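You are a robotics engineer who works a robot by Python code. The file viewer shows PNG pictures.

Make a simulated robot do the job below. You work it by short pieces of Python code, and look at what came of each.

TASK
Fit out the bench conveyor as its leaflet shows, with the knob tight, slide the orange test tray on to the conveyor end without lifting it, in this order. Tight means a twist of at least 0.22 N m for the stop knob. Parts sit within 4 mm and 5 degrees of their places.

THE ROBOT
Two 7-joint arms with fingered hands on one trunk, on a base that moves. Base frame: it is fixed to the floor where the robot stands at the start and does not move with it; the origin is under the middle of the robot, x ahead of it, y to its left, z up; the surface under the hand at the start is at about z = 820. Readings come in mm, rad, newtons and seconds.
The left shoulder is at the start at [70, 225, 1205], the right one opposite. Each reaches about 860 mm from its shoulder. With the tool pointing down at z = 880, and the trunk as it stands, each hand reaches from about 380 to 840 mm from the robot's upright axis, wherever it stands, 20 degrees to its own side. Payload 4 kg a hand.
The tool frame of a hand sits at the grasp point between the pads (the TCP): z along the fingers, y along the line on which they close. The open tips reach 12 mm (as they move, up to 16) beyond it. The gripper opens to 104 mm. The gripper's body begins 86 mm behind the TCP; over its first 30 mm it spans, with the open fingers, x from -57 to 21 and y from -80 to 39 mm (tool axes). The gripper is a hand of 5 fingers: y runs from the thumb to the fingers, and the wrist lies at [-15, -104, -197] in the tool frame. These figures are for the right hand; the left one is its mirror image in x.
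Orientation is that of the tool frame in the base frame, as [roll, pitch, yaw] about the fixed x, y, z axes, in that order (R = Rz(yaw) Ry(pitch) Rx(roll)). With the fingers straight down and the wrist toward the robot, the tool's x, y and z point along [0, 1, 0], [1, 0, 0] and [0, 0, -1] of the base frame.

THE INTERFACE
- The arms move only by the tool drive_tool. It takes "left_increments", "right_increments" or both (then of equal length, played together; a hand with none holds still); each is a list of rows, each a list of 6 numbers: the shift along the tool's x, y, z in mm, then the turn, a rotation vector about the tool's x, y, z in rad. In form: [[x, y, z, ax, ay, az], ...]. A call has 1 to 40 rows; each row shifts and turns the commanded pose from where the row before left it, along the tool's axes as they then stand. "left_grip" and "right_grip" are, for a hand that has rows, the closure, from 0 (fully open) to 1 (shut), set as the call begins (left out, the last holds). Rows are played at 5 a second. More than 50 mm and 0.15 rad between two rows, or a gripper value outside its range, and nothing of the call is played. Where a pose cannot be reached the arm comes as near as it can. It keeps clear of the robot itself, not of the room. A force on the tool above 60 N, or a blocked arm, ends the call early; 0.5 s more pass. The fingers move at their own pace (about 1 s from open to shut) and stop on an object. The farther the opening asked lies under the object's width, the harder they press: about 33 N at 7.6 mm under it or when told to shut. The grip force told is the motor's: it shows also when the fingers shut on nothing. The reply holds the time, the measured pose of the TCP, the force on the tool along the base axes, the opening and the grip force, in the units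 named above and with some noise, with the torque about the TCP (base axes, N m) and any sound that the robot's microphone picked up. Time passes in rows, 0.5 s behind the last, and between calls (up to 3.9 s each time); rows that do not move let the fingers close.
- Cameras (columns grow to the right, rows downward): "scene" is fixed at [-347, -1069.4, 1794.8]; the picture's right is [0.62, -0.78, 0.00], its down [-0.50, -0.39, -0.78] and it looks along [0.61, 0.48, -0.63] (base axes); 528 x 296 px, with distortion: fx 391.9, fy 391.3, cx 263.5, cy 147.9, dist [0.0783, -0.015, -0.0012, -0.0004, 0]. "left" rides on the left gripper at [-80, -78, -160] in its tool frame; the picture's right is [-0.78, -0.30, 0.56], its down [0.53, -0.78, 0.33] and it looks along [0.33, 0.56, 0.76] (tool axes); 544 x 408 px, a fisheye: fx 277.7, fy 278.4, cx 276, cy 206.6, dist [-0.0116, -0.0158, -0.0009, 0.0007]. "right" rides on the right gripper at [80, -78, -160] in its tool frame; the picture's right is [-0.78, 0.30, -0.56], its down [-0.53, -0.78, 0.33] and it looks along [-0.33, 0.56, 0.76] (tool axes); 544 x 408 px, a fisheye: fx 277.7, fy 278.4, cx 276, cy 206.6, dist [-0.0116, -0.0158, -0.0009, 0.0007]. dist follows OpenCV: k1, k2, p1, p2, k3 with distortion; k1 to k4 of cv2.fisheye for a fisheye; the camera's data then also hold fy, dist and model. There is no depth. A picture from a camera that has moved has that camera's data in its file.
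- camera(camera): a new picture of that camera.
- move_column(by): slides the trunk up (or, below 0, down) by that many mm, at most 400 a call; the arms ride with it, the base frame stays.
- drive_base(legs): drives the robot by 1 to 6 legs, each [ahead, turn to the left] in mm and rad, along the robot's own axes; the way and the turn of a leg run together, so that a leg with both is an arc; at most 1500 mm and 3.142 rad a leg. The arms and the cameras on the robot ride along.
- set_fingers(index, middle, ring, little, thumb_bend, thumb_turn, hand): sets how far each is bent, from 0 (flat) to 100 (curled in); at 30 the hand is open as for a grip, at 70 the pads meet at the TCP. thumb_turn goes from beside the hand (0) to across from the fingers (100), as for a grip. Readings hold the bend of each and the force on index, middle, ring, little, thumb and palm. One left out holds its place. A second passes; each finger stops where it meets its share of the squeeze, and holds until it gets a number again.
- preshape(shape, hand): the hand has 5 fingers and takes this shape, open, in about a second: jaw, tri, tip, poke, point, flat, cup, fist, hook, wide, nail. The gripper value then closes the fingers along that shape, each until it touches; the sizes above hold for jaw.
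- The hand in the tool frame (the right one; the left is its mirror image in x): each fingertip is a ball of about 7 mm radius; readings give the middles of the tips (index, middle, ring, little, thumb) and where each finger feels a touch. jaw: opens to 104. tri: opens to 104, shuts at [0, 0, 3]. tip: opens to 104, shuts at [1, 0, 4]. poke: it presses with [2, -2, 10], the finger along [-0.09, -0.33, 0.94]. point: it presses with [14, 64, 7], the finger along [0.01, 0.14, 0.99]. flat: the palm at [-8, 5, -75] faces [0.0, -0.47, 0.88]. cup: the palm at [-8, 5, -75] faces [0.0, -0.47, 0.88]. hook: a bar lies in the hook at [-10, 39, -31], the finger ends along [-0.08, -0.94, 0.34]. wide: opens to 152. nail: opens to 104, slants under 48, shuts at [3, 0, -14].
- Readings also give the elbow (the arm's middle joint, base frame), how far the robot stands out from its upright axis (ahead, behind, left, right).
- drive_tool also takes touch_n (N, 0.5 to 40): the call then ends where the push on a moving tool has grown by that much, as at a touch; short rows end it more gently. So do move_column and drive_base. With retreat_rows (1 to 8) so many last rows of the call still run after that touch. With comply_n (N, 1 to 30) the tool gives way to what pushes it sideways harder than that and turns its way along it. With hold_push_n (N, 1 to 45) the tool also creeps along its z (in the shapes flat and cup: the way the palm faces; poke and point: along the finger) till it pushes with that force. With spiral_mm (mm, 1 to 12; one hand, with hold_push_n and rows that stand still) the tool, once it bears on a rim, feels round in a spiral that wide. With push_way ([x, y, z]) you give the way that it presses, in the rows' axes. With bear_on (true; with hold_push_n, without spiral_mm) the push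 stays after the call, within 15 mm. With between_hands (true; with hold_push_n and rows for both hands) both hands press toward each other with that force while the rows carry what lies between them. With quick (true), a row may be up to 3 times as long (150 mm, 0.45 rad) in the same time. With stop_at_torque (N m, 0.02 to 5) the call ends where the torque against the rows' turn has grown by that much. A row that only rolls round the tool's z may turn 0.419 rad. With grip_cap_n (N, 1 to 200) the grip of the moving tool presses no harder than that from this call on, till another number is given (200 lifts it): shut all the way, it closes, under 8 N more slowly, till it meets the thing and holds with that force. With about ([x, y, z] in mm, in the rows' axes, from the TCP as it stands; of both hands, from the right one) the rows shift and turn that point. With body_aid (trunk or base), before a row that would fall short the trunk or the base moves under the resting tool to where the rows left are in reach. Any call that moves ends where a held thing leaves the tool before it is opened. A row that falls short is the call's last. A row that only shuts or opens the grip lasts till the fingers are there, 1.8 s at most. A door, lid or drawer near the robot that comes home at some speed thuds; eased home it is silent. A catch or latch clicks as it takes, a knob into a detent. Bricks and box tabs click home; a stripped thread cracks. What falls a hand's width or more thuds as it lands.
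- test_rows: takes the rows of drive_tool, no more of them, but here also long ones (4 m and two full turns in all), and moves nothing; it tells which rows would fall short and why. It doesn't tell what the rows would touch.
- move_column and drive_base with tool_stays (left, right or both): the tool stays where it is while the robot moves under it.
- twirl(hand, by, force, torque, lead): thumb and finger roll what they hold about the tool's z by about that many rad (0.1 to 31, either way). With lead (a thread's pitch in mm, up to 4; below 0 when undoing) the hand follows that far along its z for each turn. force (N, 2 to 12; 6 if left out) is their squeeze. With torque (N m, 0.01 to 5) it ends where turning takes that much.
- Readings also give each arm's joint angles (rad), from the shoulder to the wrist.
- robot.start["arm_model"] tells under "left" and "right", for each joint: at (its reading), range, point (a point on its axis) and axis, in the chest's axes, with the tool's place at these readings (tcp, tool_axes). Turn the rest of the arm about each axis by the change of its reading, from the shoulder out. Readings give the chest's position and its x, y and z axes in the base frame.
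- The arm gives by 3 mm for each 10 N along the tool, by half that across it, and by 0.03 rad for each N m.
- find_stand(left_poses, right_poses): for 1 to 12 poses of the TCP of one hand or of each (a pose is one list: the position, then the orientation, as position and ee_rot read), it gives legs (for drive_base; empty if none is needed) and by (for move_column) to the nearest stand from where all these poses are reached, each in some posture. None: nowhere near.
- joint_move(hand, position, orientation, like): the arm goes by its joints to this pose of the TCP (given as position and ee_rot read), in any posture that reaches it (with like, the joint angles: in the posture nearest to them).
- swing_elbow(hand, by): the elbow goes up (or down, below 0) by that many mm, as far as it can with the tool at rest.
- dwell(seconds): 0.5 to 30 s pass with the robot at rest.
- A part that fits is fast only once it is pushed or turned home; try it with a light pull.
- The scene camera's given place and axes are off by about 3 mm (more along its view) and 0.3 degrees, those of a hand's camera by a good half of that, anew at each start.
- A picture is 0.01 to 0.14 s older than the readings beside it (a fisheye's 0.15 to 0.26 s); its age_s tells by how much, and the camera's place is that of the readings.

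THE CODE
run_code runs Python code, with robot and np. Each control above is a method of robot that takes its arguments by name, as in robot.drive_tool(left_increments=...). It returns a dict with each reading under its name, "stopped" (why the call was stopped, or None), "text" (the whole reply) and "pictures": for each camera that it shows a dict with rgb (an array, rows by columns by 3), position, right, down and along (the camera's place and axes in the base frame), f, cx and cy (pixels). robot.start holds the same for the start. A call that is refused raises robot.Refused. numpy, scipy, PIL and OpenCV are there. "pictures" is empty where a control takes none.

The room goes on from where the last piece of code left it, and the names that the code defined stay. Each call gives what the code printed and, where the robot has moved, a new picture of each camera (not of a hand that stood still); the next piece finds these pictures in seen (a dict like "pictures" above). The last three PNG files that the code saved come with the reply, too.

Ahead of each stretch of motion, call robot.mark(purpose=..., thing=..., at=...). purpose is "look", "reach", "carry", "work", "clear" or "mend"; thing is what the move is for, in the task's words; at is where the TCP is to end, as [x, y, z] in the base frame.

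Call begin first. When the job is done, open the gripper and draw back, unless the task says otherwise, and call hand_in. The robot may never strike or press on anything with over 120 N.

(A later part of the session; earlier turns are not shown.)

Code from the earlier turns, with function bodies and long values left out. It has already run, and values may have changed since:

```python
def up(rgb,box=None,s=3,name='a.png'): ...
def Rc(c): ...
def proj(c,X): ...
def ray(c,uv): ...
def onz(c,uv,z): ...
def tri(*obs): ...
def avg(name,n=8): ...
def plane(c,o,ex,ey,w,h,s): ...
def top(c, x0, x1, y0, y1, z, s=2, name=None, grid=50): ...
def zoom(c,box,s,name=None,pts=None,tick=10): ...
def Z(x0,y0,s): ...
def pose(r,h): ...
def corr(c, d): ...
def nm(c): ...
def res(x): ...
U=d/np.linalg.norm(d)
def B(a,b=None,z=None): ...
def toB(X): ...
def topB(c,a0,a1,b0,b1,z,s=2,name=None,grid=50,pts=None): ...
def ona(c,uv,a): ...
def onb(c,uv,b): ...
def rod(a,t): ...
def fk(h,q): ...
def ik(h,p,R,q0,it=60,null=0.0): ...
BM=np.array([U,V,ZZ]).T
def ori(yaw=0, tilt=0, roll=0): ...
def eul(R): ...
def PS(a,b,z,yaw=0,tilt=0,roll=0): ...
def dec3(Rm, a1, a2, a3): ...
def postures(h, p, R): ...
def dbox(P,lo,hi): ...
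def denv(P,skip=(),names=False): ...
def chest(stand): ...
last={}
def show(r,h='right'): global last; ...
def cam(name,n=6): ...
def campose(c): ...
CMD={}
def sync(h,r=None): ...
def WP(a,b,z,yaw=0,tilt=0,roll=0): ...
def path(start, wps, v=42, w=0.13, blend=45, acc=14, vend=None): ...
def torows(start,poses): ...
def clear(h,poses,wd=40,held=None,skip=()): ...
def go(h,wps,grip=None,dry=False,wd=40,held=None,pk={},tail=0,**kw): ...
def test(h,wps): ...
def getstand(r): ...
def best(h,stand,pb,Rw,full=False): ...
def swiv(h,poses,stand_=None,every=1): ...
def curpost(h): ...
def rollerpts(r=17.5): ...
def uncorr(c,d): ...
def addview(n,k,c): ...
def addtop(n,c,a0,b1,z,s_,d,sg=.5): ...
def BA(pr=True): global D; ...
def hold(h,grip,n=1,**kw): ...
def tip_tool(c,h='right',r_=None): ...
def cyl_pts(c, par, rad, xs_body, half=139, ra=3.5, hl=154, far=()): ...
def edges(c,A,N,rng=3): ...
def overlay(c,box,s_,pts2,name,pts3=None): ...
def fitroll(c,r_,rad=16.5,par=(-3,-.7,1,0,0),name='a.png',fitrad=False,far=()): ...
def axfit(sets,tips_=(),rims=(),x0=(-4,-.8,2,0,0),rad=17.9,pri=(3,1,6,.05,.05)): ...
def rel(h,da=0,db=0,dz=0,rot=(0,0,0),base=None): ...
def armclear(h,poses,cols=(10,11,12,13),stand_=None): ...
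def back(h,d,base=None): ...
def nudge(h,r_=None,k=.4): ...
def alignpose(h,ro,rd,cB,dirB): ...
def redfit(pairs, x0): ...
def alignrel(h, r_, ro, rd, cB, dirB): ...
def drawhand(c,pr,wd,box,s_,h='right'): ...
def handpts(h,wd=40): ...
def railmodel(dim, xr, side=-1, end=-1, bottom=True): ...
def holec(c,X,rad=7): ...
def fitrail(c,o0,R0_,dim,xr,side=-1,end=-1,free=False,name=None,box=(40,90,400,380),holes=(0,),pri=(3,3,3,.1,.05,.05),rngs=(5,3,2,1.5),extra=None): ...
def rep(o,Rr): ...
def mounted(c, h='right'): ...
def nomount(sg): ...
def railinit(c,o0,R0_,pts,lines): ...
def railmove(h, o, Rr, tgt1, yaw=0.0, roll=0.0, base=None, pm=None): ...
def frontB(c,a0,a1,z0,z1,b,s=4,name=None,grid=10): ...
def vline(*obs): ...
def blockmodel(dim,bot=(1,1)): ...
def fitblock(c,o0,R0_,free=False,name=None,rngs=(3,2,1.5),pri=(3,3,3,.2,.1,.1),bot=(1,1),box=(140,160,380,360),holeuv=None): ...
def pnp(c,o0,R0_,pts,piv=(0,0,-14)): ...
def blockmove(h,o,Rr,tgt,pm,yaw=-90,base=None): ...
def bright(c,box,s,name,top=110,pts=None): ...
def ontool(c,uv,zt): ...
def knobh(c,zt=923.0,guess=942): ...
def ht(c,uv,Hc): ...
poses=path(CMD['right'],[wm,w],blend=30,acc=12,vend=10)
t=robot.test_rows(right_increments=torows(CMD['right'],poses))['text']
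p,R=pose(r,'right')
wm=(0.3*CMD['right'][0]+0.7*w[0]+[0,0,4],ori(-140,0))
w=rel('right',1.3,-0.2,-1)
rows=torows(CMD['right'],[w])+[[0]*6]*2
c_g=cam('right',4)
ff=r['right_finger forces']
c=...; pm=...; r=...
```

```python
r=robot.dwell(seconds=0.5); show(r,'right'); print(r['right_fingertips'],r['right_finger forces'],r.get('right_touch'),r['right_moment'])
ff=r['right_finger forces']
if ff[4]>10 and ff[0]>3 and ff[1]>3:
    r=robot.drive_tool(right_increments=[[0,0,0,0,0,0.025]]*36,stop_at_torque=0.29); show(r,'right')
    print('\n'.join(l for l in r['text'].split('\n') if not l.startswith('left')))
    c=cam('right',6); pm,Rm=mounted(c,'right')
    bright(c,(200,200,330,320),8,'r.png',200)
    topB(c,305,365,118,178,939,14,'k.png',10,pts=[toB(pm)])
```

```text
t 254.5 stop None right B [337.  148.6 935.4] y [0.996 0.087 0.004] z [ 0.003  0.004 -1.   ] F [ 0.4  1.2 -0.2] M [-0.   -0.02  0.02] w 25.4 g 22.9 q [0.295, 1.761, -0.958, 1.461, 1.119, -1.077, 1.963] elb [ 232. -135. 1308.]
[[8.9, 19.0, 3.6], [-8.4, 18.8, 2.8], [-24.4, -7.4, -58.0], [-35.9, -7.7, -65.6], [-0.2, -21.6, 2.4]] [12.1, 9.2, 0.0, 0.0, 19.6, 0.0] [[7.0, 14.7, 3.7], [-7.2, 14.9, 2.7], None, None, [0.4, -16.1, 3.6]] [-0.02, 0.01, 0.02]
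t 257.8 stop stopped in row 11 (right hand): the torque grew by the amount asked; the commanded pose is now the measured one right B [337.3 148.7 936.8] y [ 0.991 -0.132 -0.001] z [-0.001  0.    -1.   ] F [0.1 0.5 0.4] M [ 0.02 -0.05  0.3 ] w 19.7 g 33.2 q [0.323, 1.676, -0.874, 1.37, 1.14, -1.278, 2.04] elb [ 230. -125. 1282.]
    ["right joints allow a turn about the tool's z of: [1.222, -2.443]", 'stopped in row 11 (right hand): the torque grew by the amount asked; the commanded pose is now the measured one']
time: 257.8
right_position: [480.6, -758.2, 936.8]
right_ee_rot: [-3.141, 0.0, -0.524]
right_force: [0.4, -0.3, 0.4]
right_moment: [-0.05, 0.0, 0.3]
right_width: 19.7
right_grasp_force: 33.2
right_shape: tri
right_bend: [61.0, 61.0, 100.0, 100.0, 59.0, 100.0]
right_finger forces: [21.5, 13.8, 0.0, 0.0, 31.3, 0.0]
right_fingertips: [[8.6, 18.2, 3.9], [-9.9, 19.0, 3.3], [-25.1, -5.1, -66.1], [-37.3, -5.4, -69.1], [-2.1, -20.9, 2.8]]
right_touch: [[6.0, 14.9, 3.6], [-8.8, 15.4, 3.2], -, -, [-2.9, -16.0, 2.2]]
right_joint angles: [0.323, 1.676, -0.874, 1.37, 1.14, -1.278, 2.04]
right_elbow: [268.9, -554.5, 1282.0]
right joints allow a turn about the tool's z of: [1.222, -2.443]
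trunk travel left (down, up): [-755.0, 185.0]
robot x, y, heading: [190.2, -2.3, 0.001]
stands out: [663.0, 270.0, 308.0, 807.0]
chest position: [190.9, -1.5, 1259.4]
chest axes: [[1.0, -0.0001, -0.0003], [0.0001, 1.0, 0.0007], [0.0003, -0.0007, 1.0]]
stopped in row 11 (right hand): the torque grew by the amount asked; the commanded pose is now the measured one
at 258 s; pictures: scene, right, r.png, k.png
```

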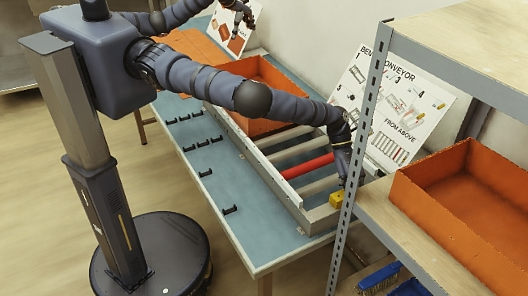

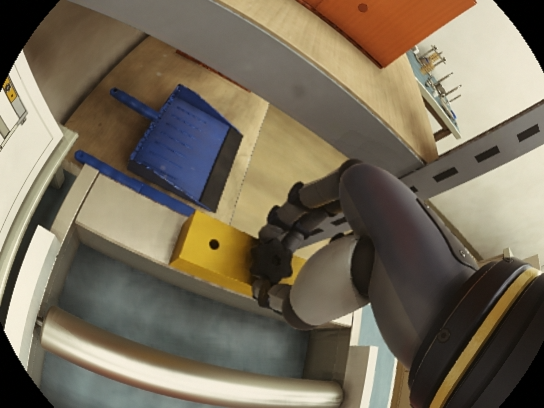

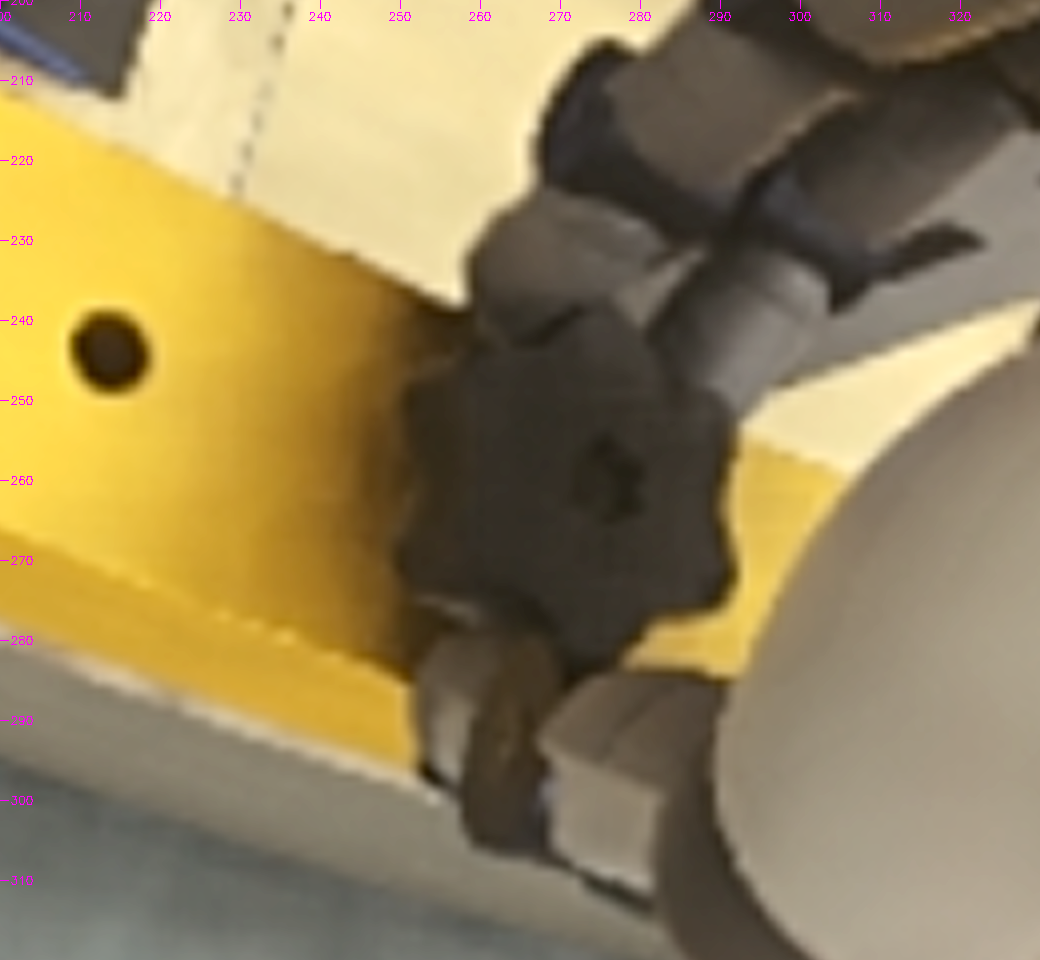

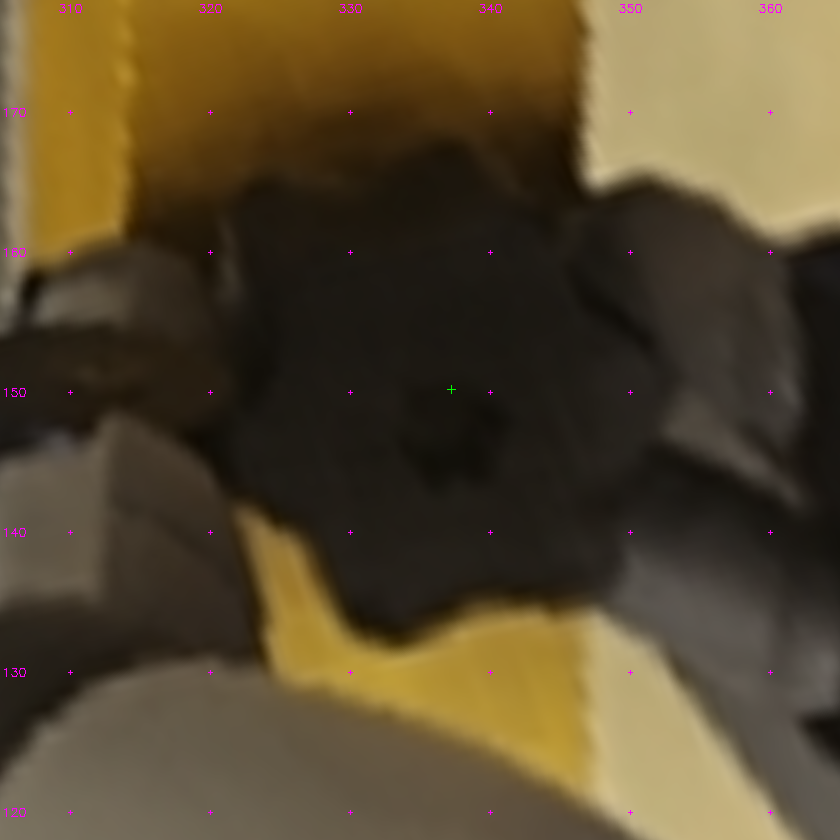

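```python
sync('right',r)
s=cam('scene',6); l=cam('left',4)
topB(s,-520,0,-30,330,1000,2,'s.png',50)
topB(l,-520,0,-30,330,1000,2,'l.png',50)
wa=rel('right',-2,0,45); wb=WP(150,148,1035,-92,0); wc=WP(-79,148.5,1040,-90,0); wd_=WP(-79,148.5,1020,-90,0)
ps=go('right',[wa,wb,wc,wd_],dry=True,wd=50,pk=dict(blend=30))
print(armclear('right',ps))
we=WP(-79,148.5,972,-90,0); wf=WP(322,148.5,972,-90,0)
print(robot.test_rows(right_increments=torows(CMD['right'],[wa,wb,wc,we,WP(50,148.5,972,-90,0),WP(190,148.5,972,-90,0),wf]))['text'])
print(clear('right',[wf],14,skip=('tray',)))
```

```text
15 rows {('hand', 'post'): (22, 0), ('hand', 'shelf'): (19, 0), ('hand', 'tray'): (10, 14)}
every row is in reach
right fingertips at the last pose, as now bent (base frame): [[642.0, -394.0, 1016.0], [625.0, -388.0, 1016.0], [620.0, -360.0, 1086.0], [609.0, -355.0, 1090.0], [647.0, -354.0, 1017.0]]
{10: (133, 'post', 0), 11: (136, 'post', 0), 12: (113, 'tray', 14), 13: (83, 'tray', 14)}
every row is in reach
right fingertips at the last pose, as now bent (base frame): [[486.0, -764.0, 968.0], [469.0, -758.0, 968.0], [465.0, -730.0, 1038.0], [454.0, -725.0, 1042.0], [492.0, -724.0, 969.0]]
{}
at 258 s; pictures: scene, s.png, l.png
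```

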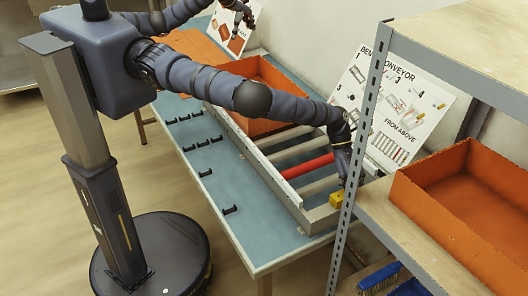

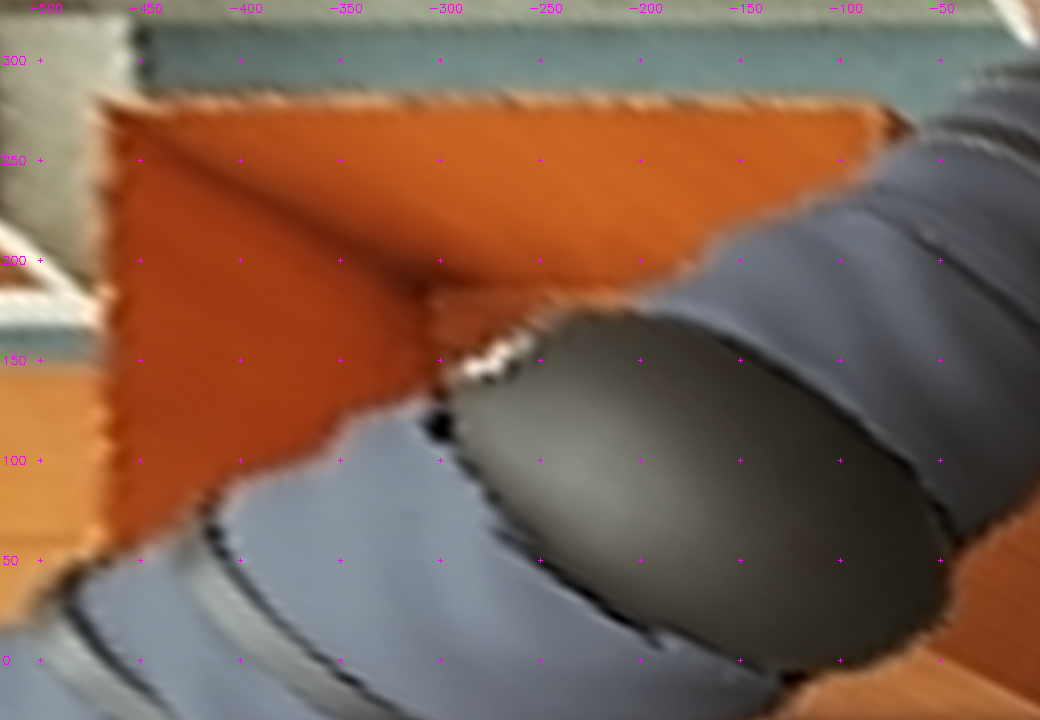

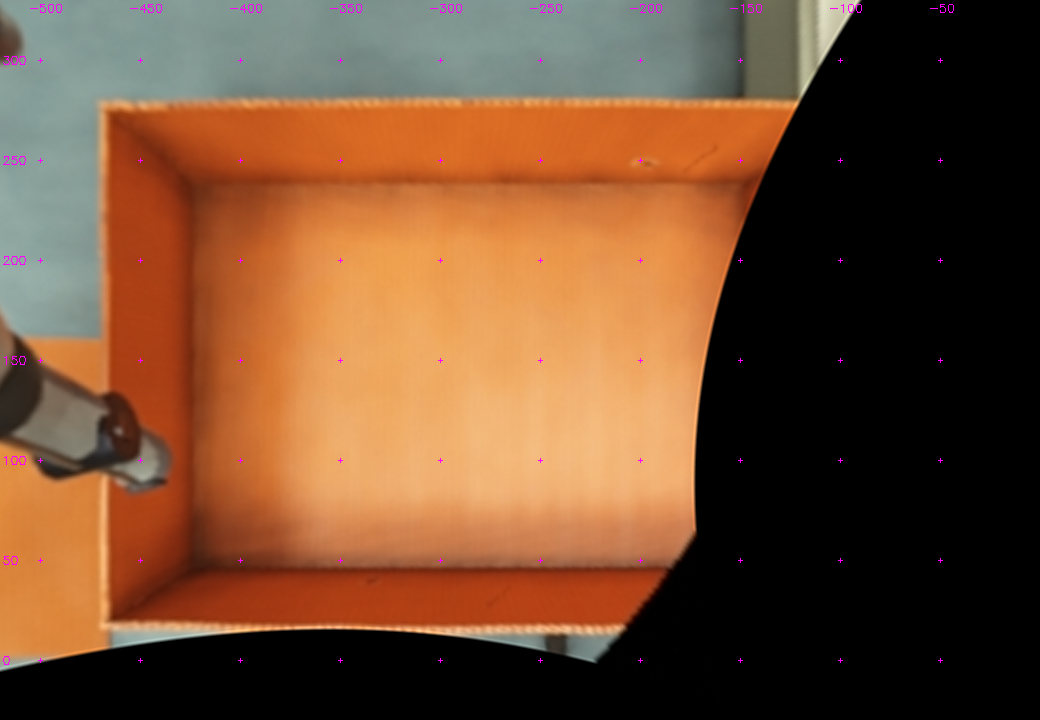

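```python
robot.mark(purpose='clear',thing='stop knob',at=wa[0].tolist())
r=hold('right',0.5)
c_knobdone=cam('right',4); topB(c_knobdone,305,365,118,178,939,14,'k.png',10)
if max(r['right_finger forces'])<1:
    wc=WP(-60,148,1040,-90,0); wd_=WP(-79,148,1018,-90,0)
    robot.mark(purpose='reach',thing='orange test tray',at=wd_[0].tolist())
    r=go('right',[wa,wb,wc,wd_],pk=dict(blend=30,vend=8))
    c=cam('right',5); pm,Rm=mounted(c,'right'); print(toB(pm).round(1))
    topB(c,-200,60,-20,320,1000,3,'t.png',20,pts=[toB(pm)])
    zoom(c,(0,0,544,408),2,'r.png')
```

```text
t 259.3 stop None right B [337.9 146.5 937.1] y [ 0.99  -0.139 -0.002] z [-0.002  0.    -1.   ] F [-0.6  0.3  0.3] M [0.01 0.03 0.01] w 52.1 g 0.0 q [0.325, 1.674, -0.873, 1.367, 1.141, -1.285, 2.042] elb [ 231. -130. 1285.]
    ["right joints allow a turn about the tool's z of: [1.222, -2.443]"]
    tips [[9.3, 33.2, 3.8], [-9.5, 32.3, 3.9], [-24.4, -6.6, -55.5], [-37.0, -7.8, -63.3], [0.0, -35.2, 2.9]] ff [0.0, 0.1, 0.0, 0.0, 0.0, 0.0]
t 263.5 stop None right B [ -78.5  149.8 1018.9] y [ 1.    -0.008  0.005] z [ 0.005  0.002 -1.   ] F [-0.  -0.2 -0.2] M [-0.02  0.05 -0.02] w 51.8 g 0.0 q [1.792, 0.972, -2.002, 1.878, 1.422, -1.918, 2.834] elb [  94.   25. 1296.]
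    ["right joints allow a turn about the tool's z of: [0.175, -5.585]"]
    off [0.5 1.8 0.9] [ 0.11 -0.26 -0.44]
[ -78.8  150.3 1018.8]
at 263 s; pictures: scene, right, k.png, t.png, r.png
```

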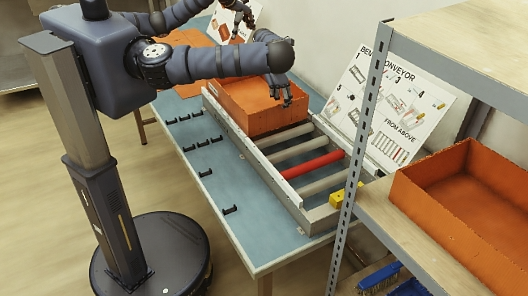

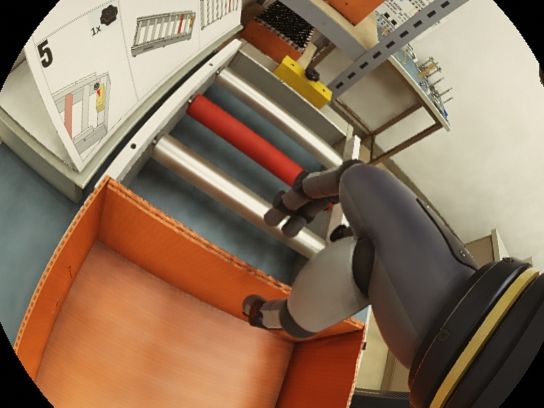

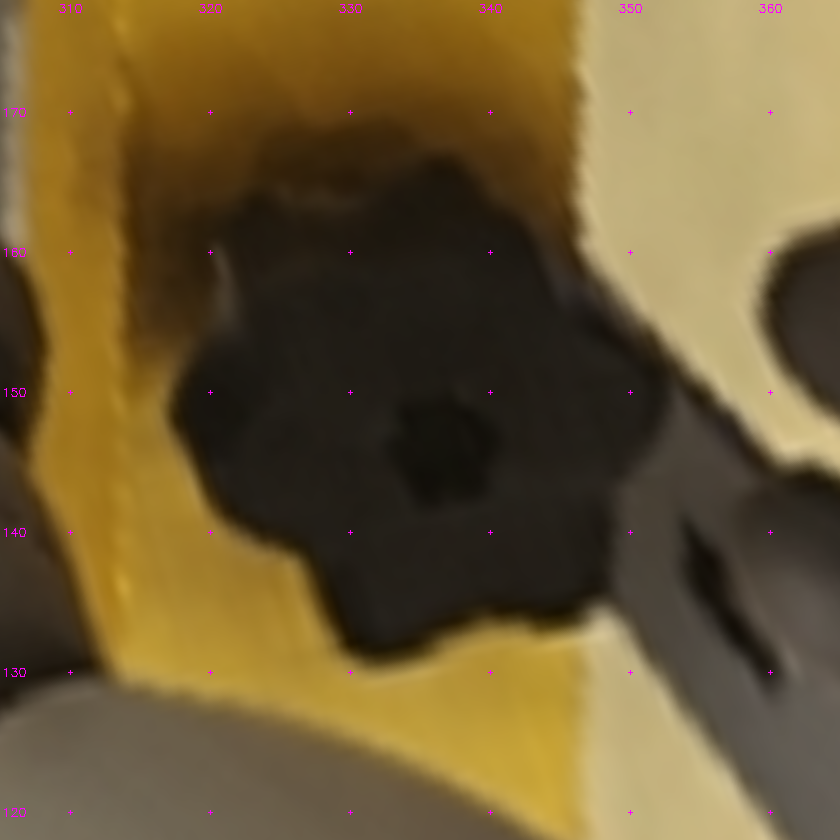

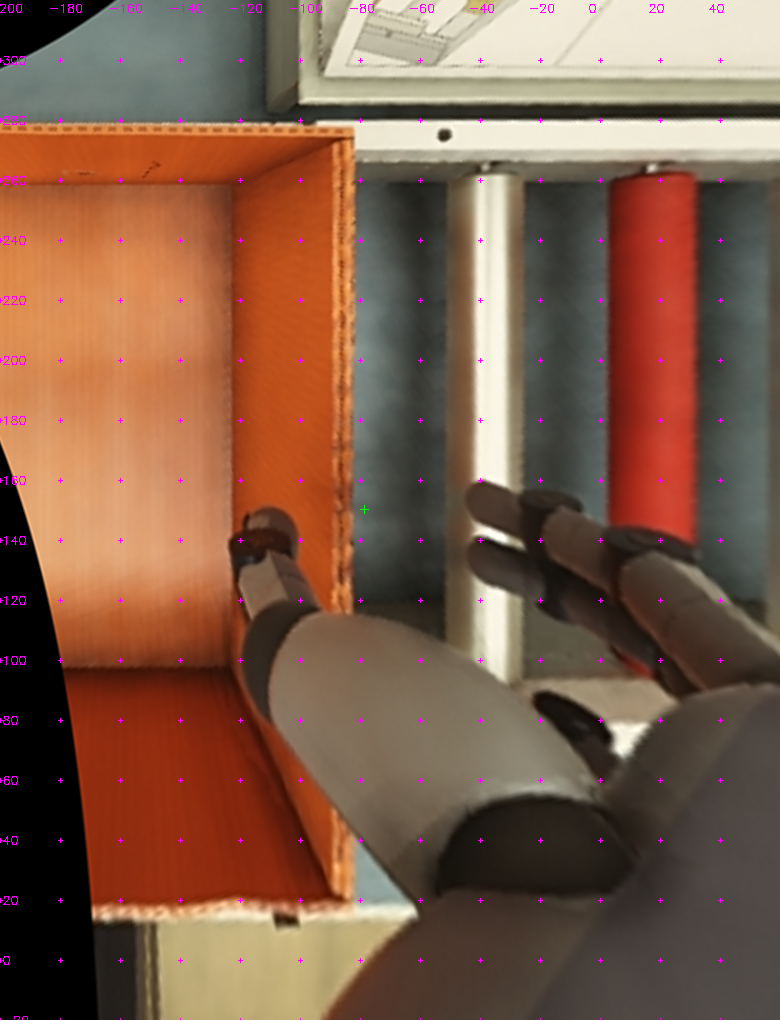

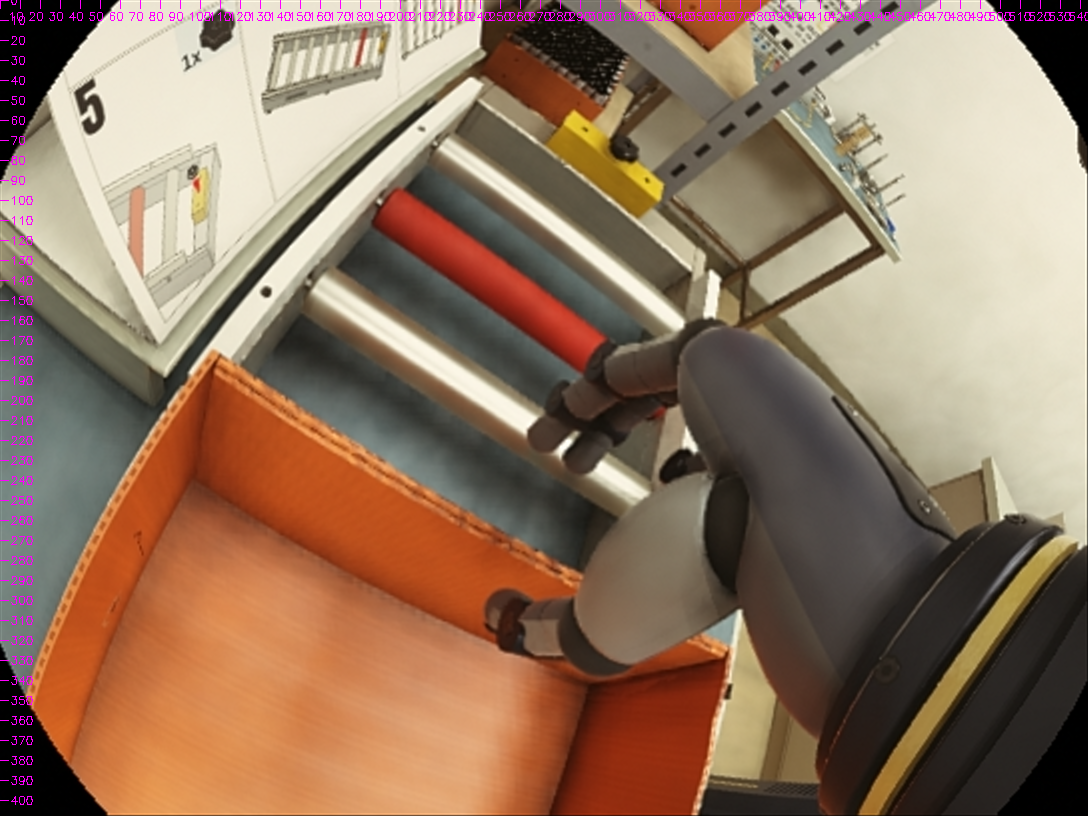

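```python
nudge('right')
wa=WP(-85,148,1008,-90,0); w=WP(-86,148,976,-90,0)
robot.mark(purpose='reach',thing='orange test tray',at=w[0].tolist())
r=go('right',[wa,w],grip=0.7,pk=dict(v=12,acc=5,vend=5,blend=8))
print(r['right_fingertips'],r['right_finger forces'])
c=cam('right',5); pm,Rm=mounted(c,'right'); print(toB(pm).round(1))
topB(c,-200,60,-20,320,1000,3,'t.png',20,pts=[toB(pm)])
steps=np.array([2,4,7,10]+[14]*25+[9,6,4]+[2.5]*8); print(len(steps),steps.sum())
Rw=CMD['right'][1]
rows=[list(Rw.T@(U*s_))+[0,0,0] for s_ in steps]
print(robot.test_rows(right_increments=rows)['text'])
```

```text
t 264.9 stop None right B [-86.1 151.2 976.8] y [ 1.    -0.008  0.004] z [ 0.004  0.002 -1.   ] F [-0.1 -0.1 -0.6] M [-0.01 -0.02  0.03] w 29.9 g 0.1 q [1.696, 0.932, -2.014, 1.841, 1.377, -1.845, 2.871] elb [  81.   35. 1279.]
    ["right joints allow a turn about the tool's z of: [0.175, -5.585]"]
    off [-0.1  3.2  0.8] [ 0.11 -0.21 -0.44]
[[8.0, 23.0, 4.4], [-8.6, 23.3, 3.5], [-24.3, -6.6, -54.5], [-35.5, -8.0, -61.8], [-0.3, -22.6, 3.2]] [0.0, 0.0, 0.0, 0.0, 0.0, 0.0]
[-85.2 150.1 976.4]
40 412.0
every row is in reach
right fingertips at the last pose, as now bent (base frame): [[483.0, -772.0, 971.0], [467.0, -765.0, 971.0], [464.0, -731.0, 1030.0], [454.0, -726.0, 1037.0], [493.0, -726.0, 972.0]]
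at 265 s; pictures: scene, right, t.png
```

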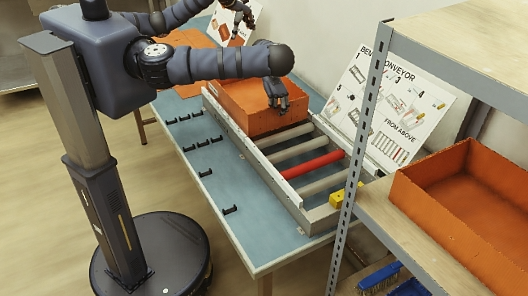

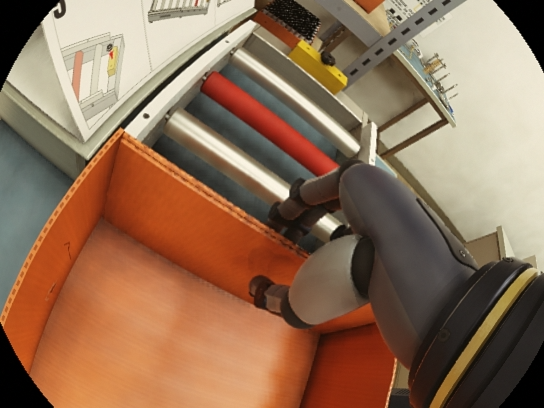

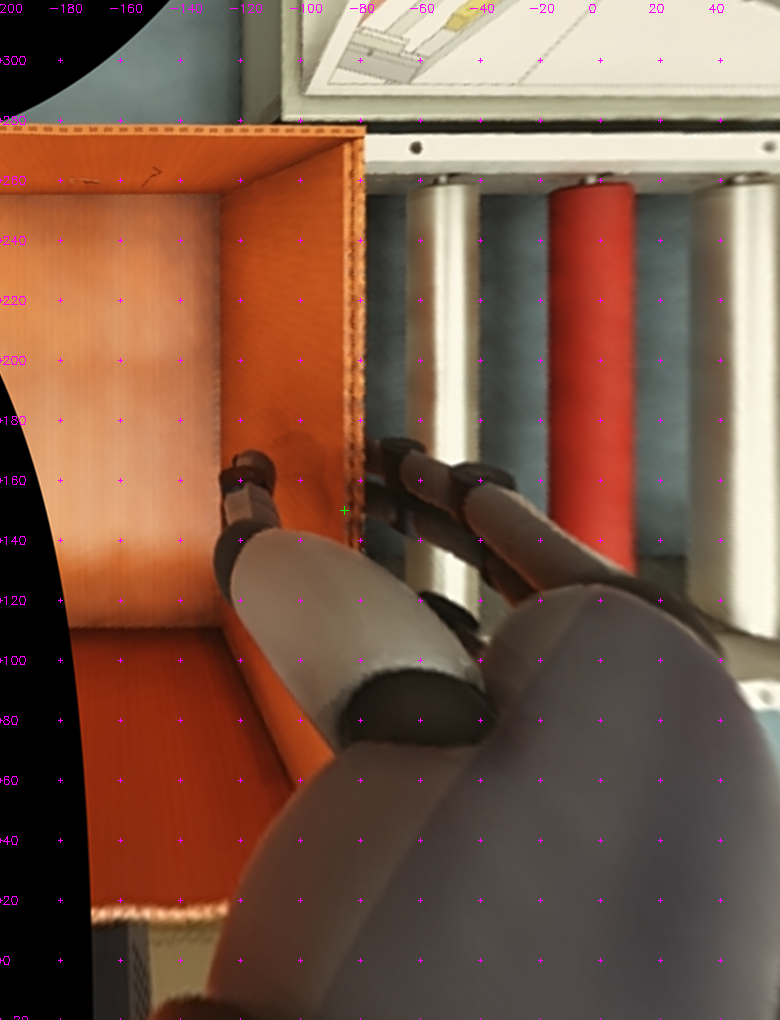

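```python
l=cam('left',3); topB(l,-500,-400,0,300,1000,3,'l.png',20)
nudge('right',k=0.8)
steps=np.array([2,4,7,10]+[14.7]*24+[10,6,4]+[2.3]*9); print(len(steps),steps.sum())
Rw=CMD['right'][1]; dirn=BM@np.array([1,-3/412,0])
rows=[list(Rw.T@(dirn*s_))+[0,0,0] for s_ in steps]
robot.mark(purpose='work',thing='orange test tray',at=B(320,147.5,976).tolist())
r=robot.drive_tool(right_increments=rows,right_grip=0.84,touch_n=7); show(r,'right'); sync('right',r)
print(r['right_fingertips'],r['right_finger forces'],r.get('right_touch'))
c=cam('right',5); pm,Rm=mounted(c,'right'); print(toB(pm).round(1))
zoom(c,(0,0,544,408),2,'r.png')
s=cam('scene',6); zoom(s,(200,60,420,250),5,'s.png')
```

```text
40 416.49999999999994
t 283.6 stop stopped in row 40 (right hand): the force on the tool changed by as much as was asked; the commanded pose now lies on the row's line, as far along as the tool got right B [323.8 147.7 975.5] y [ 1.    -0.003 -0.004] z [-0.004  0.001 -1.   ] F [-6.5 -1.1  0. ] M [-0.    0.01 -0.03] w 16.7 g 0.0 q [1.806, 1.759, -2.007, 1.503, 0.904, -1.492, 1.815] elb [ 246. -169. 1236.]
    ["right joints allow a turn about the tool's z of: [1.396, -2.618]", "stopped in row 40 (right hand): the force on the tool changed by as much as was asked; the commanded pose now lies on the row's line, as far along as the tool got"]
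[[8.2, 16.4, 4.3], [-9.6, 15.6, 3.4], [-24.3, -6.6, -54.5], [-36.5, -8.1, -61.3], [-0.1, -17.1, 4.3]] [0.0, 0.0, 0.0, 0.1, 6.2, 0.0] [None, None, None, None, [0.4, -11.3, 3.7]]
[323.8 148.6 976.2]
at 284 s; pictures: scene, right, l.png, r.png, s.png
```

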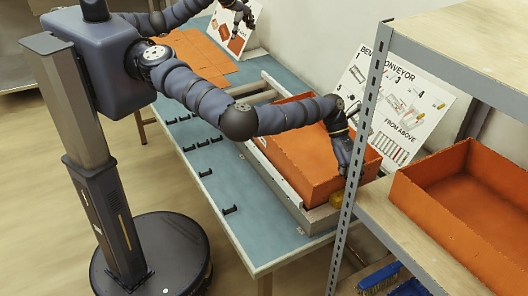

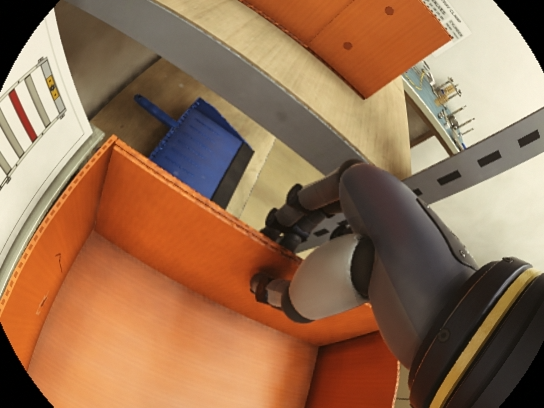

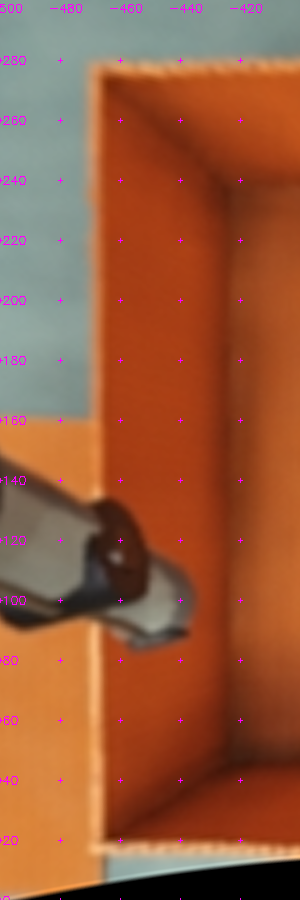

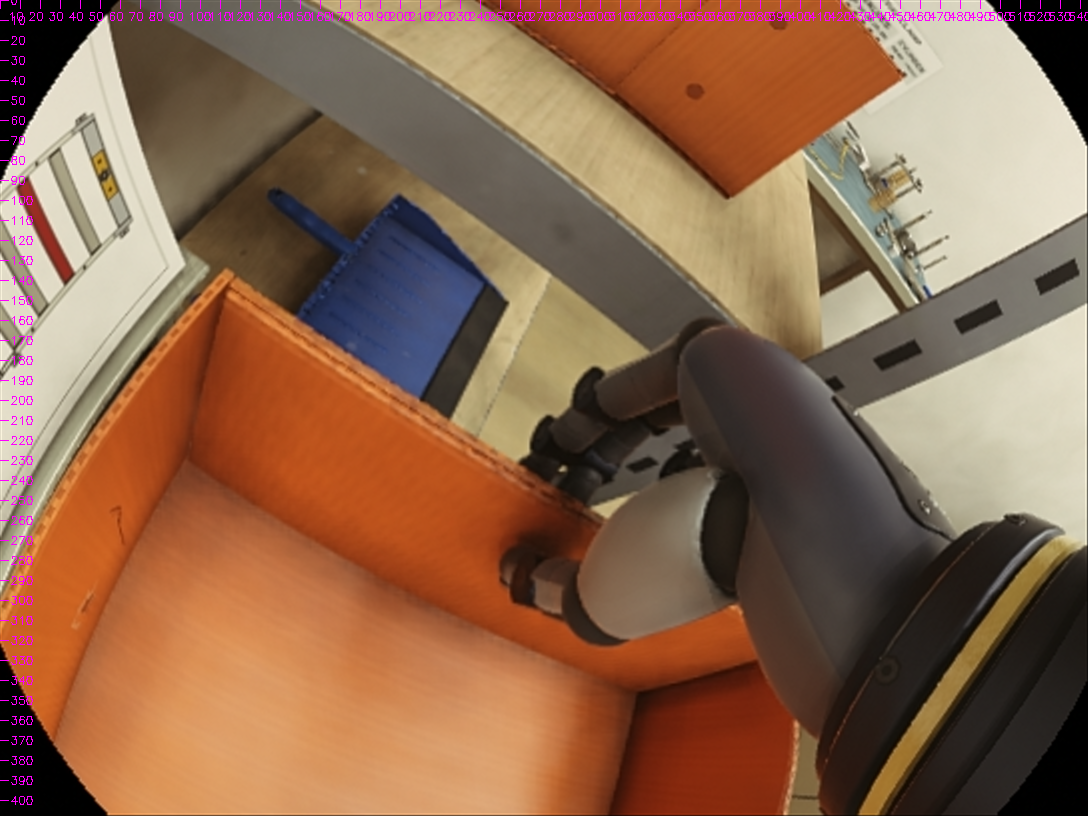

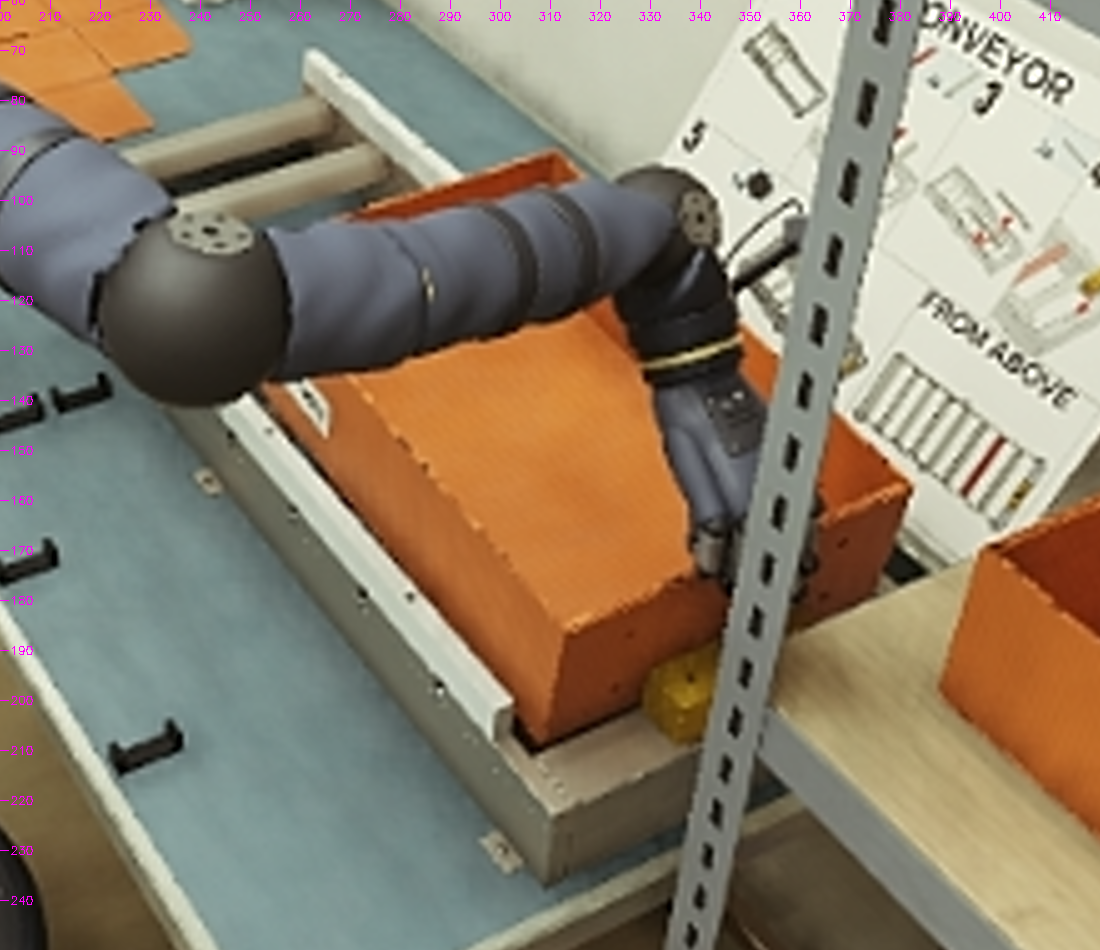

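```python
wa=rel('right',-4,0,70); wb=WP(230,10,1130,-80,0)
poses=path(CMD['right'],[wa,wb],blend=25,acc=9)
rows=[[0]*6]*2+torows(CMD['right'],poses)
t=robot.test_rows(right_increments=rows)['text']; print(t,clear('right',poses,100,skip=('tray',)))
if 'every row' in t:
    robot.mark(purpose='clear',thing='orange test tray',at=wb[0].tolist())
    r=robot.drive_tool(right_increments=rows,right_grip=0.0); show(r,'right'); sync('right',r)
    c=cam('right',5); zoom(c,(0,0,544,408),2,'r.png')
    s=cam('scene',8); zoom(s,(200,60,420,250),5,'s.png')
    topB(c,-120,400,-40,330,1000,2,'t.png',20)
```

```text
every row is in reach
right fingertips at the last pose, as now bent (base frame): [[397.0, -626.0, 1125.0], [381.0, -623.0, 1125.0], [370.0, -597.0, 1184.0], [359.0, -593.0, 1190.0], [396.0, -593.0, 1126.0]] {('hand', 'post'): (14, 0), ('hand', 'shelf'): (15, 0)}
t 292.4 stop None right B [ 233.6   10.3 1130.9] y [0.985 0.175 0.003] z [ 0.003 -0.003 -1.   ] F [-0.2  0.1  0.1] M [ 0.01 -0.02 -0.01] w 97.2 g 0.1 q [1.484, 2.154, -1.239, 2.218, 1.114, -1.899, 1.709] elb [ 257. -301. 1269.]
    ["right joints allow a turn about the tool's z of: [2.094, -4.363]"]
at 296 s; pictures: scene, right, r.png, s.png, t.png
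```

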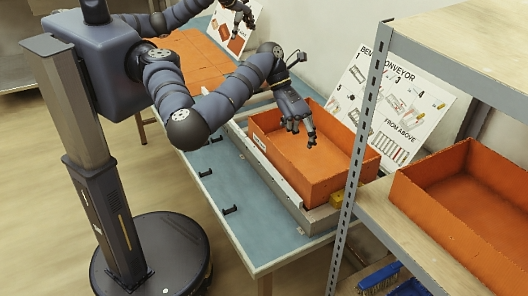

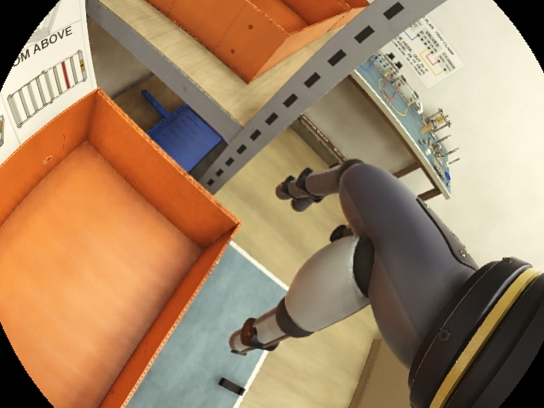

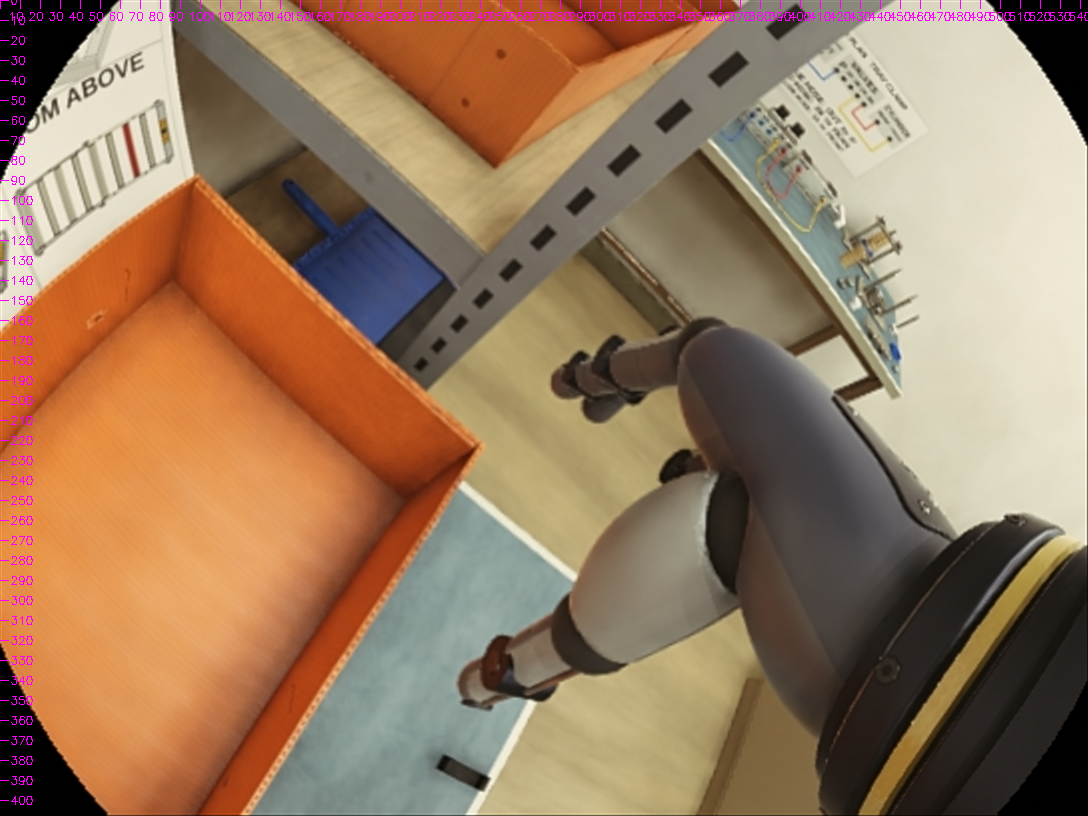

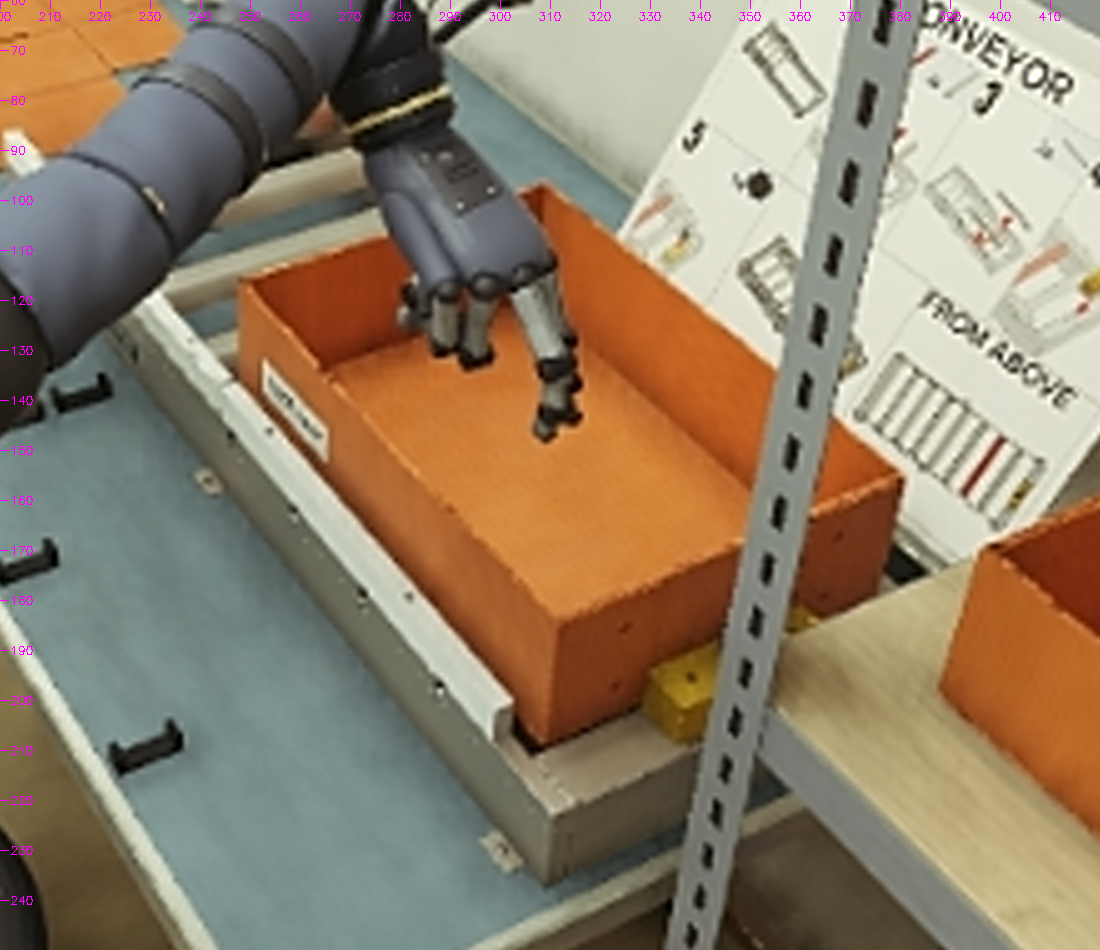

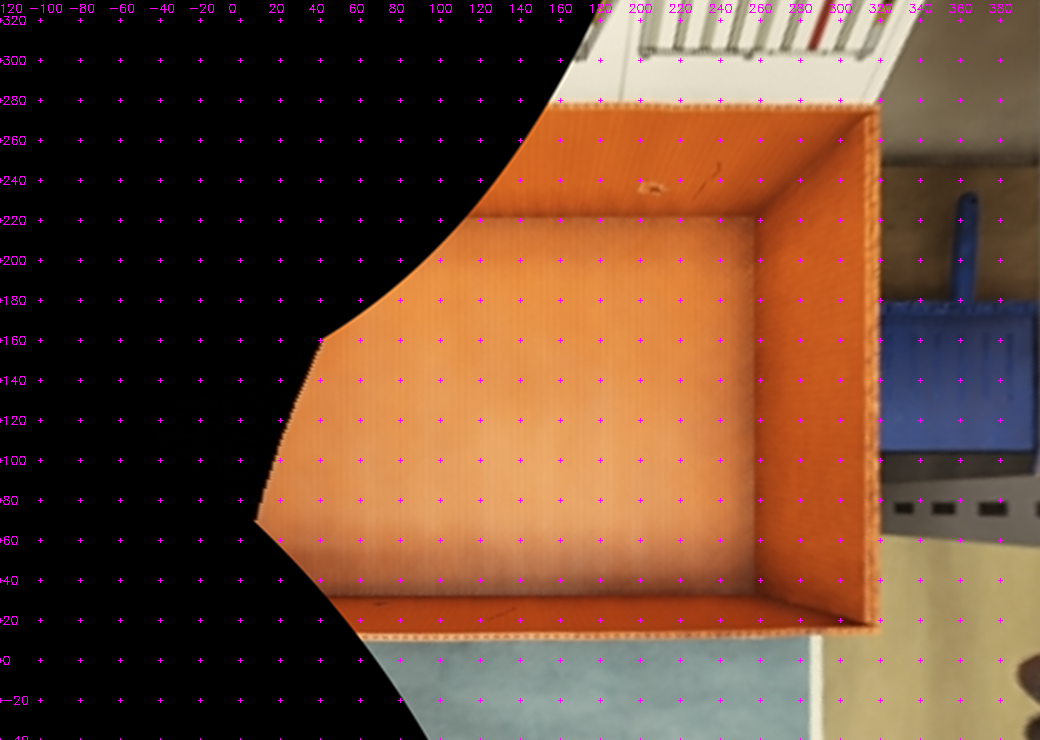

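```python
for tag,uv in (('pressed',(311,90.4)),('now',(308.6,96.6))): print(tag,'rear far corner',toB(onb(s,uv,279)).round(1))
for tag,uv in (('pressed',(382.4,157.2)),('now',(380.8,155.2))): print(tag,'front far corner',toB(onb(s,uv,279)).round(1))
print('near rear corner now',toB(onb(s,(247.8,116),13)).round(1),'near front',toB(onb(s,(310.8,185),14)).round(1))
P=[B(319.7,14,896),B(319.7,14,1000),B(319.7,278,1000),B(319.7,87.5,923),B(355.7,87.5,923),B(319.7,87.5,891),B(355.7,87.5,891),B(298,-8.5,890),B(298,-8.5,918),B(298,6,918),B(-63,-8.5,918)]
zoom(s,(290,170,370,222),14,'s.png',np.array([proj(s,p) for p in P]))
topB(c,290,340,0,290,1000,4,'t.png',10)
l=cam('left',4); zoom(l,(0,0,544,408),2,'l.png')
print([k for k in r if 'sound' in k.lower() or 'heard' in k.lower()], r['left_width'], r['right_width'])
```

```text
pressed rear far corner [-412.1 -754.1 1027. ]
now rear far corner [-407.9 -764.2  994. ]
pressed front far corner [-560.9 -393.6  993. ]
now front far corner [-557.9 -401.   996. ]
near rear corner now [-166.3 -652.6 1002. ] near front [-314.1 -297.1  997. ]
Traceback (most recent call last):
  File "code110", line 5, in <module>
    zoom(s,(290,170,370,222),14,'s.png',np.array([proj(s,p) for p in P]))
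    ~~~~^^^^^^^^^^^^^^^^^^^^^^^^^^^^^^^^^^^^^^^^^^^^^^^^^^^^^^^^^^^^^^^^^
  File "code2", line 72, in zoom
    for p in proj(c,np.array(pts,float).reshape(-1,3)):
                    ~~~~~~~~~~~~~~~~~~~~~~~~~~~^^^^^^
ValueError: cannot reshape array of size 22 into shape (3)
at 296 s; pictures: none, as the robot has not moved
```

```python
for tag,uv in (('rear far pressed',(311,90.4)),('rear far now',(308.6,96.6)),('front far pressed',(382.4,157.2)),('front far now',(380.8,155.2))): print(tag,np.round(onb(s,uv,279),1))
zoom(s,(290,170,370,222),14,'s.png',P)
topB(c,290,340,0,290,1000,4,'t.png',10)
l=cam('left',4); zoom(l,(0,0,544,408),2,'l.png')
print([k for k in r if 'sound' in k.lower() or 'heard' in k.lower()], r['left_width'], r['right_width'])
```

```text
rear far pressed [ -68.  279. 1027.]
rear far now [-79. 279. 994.]
front far pressed [322. 279. 993.]
front far now [314. 279. 996.]
[] 103.8 97.2
at 298 s; pictures: s.png, t.png, l.png
```

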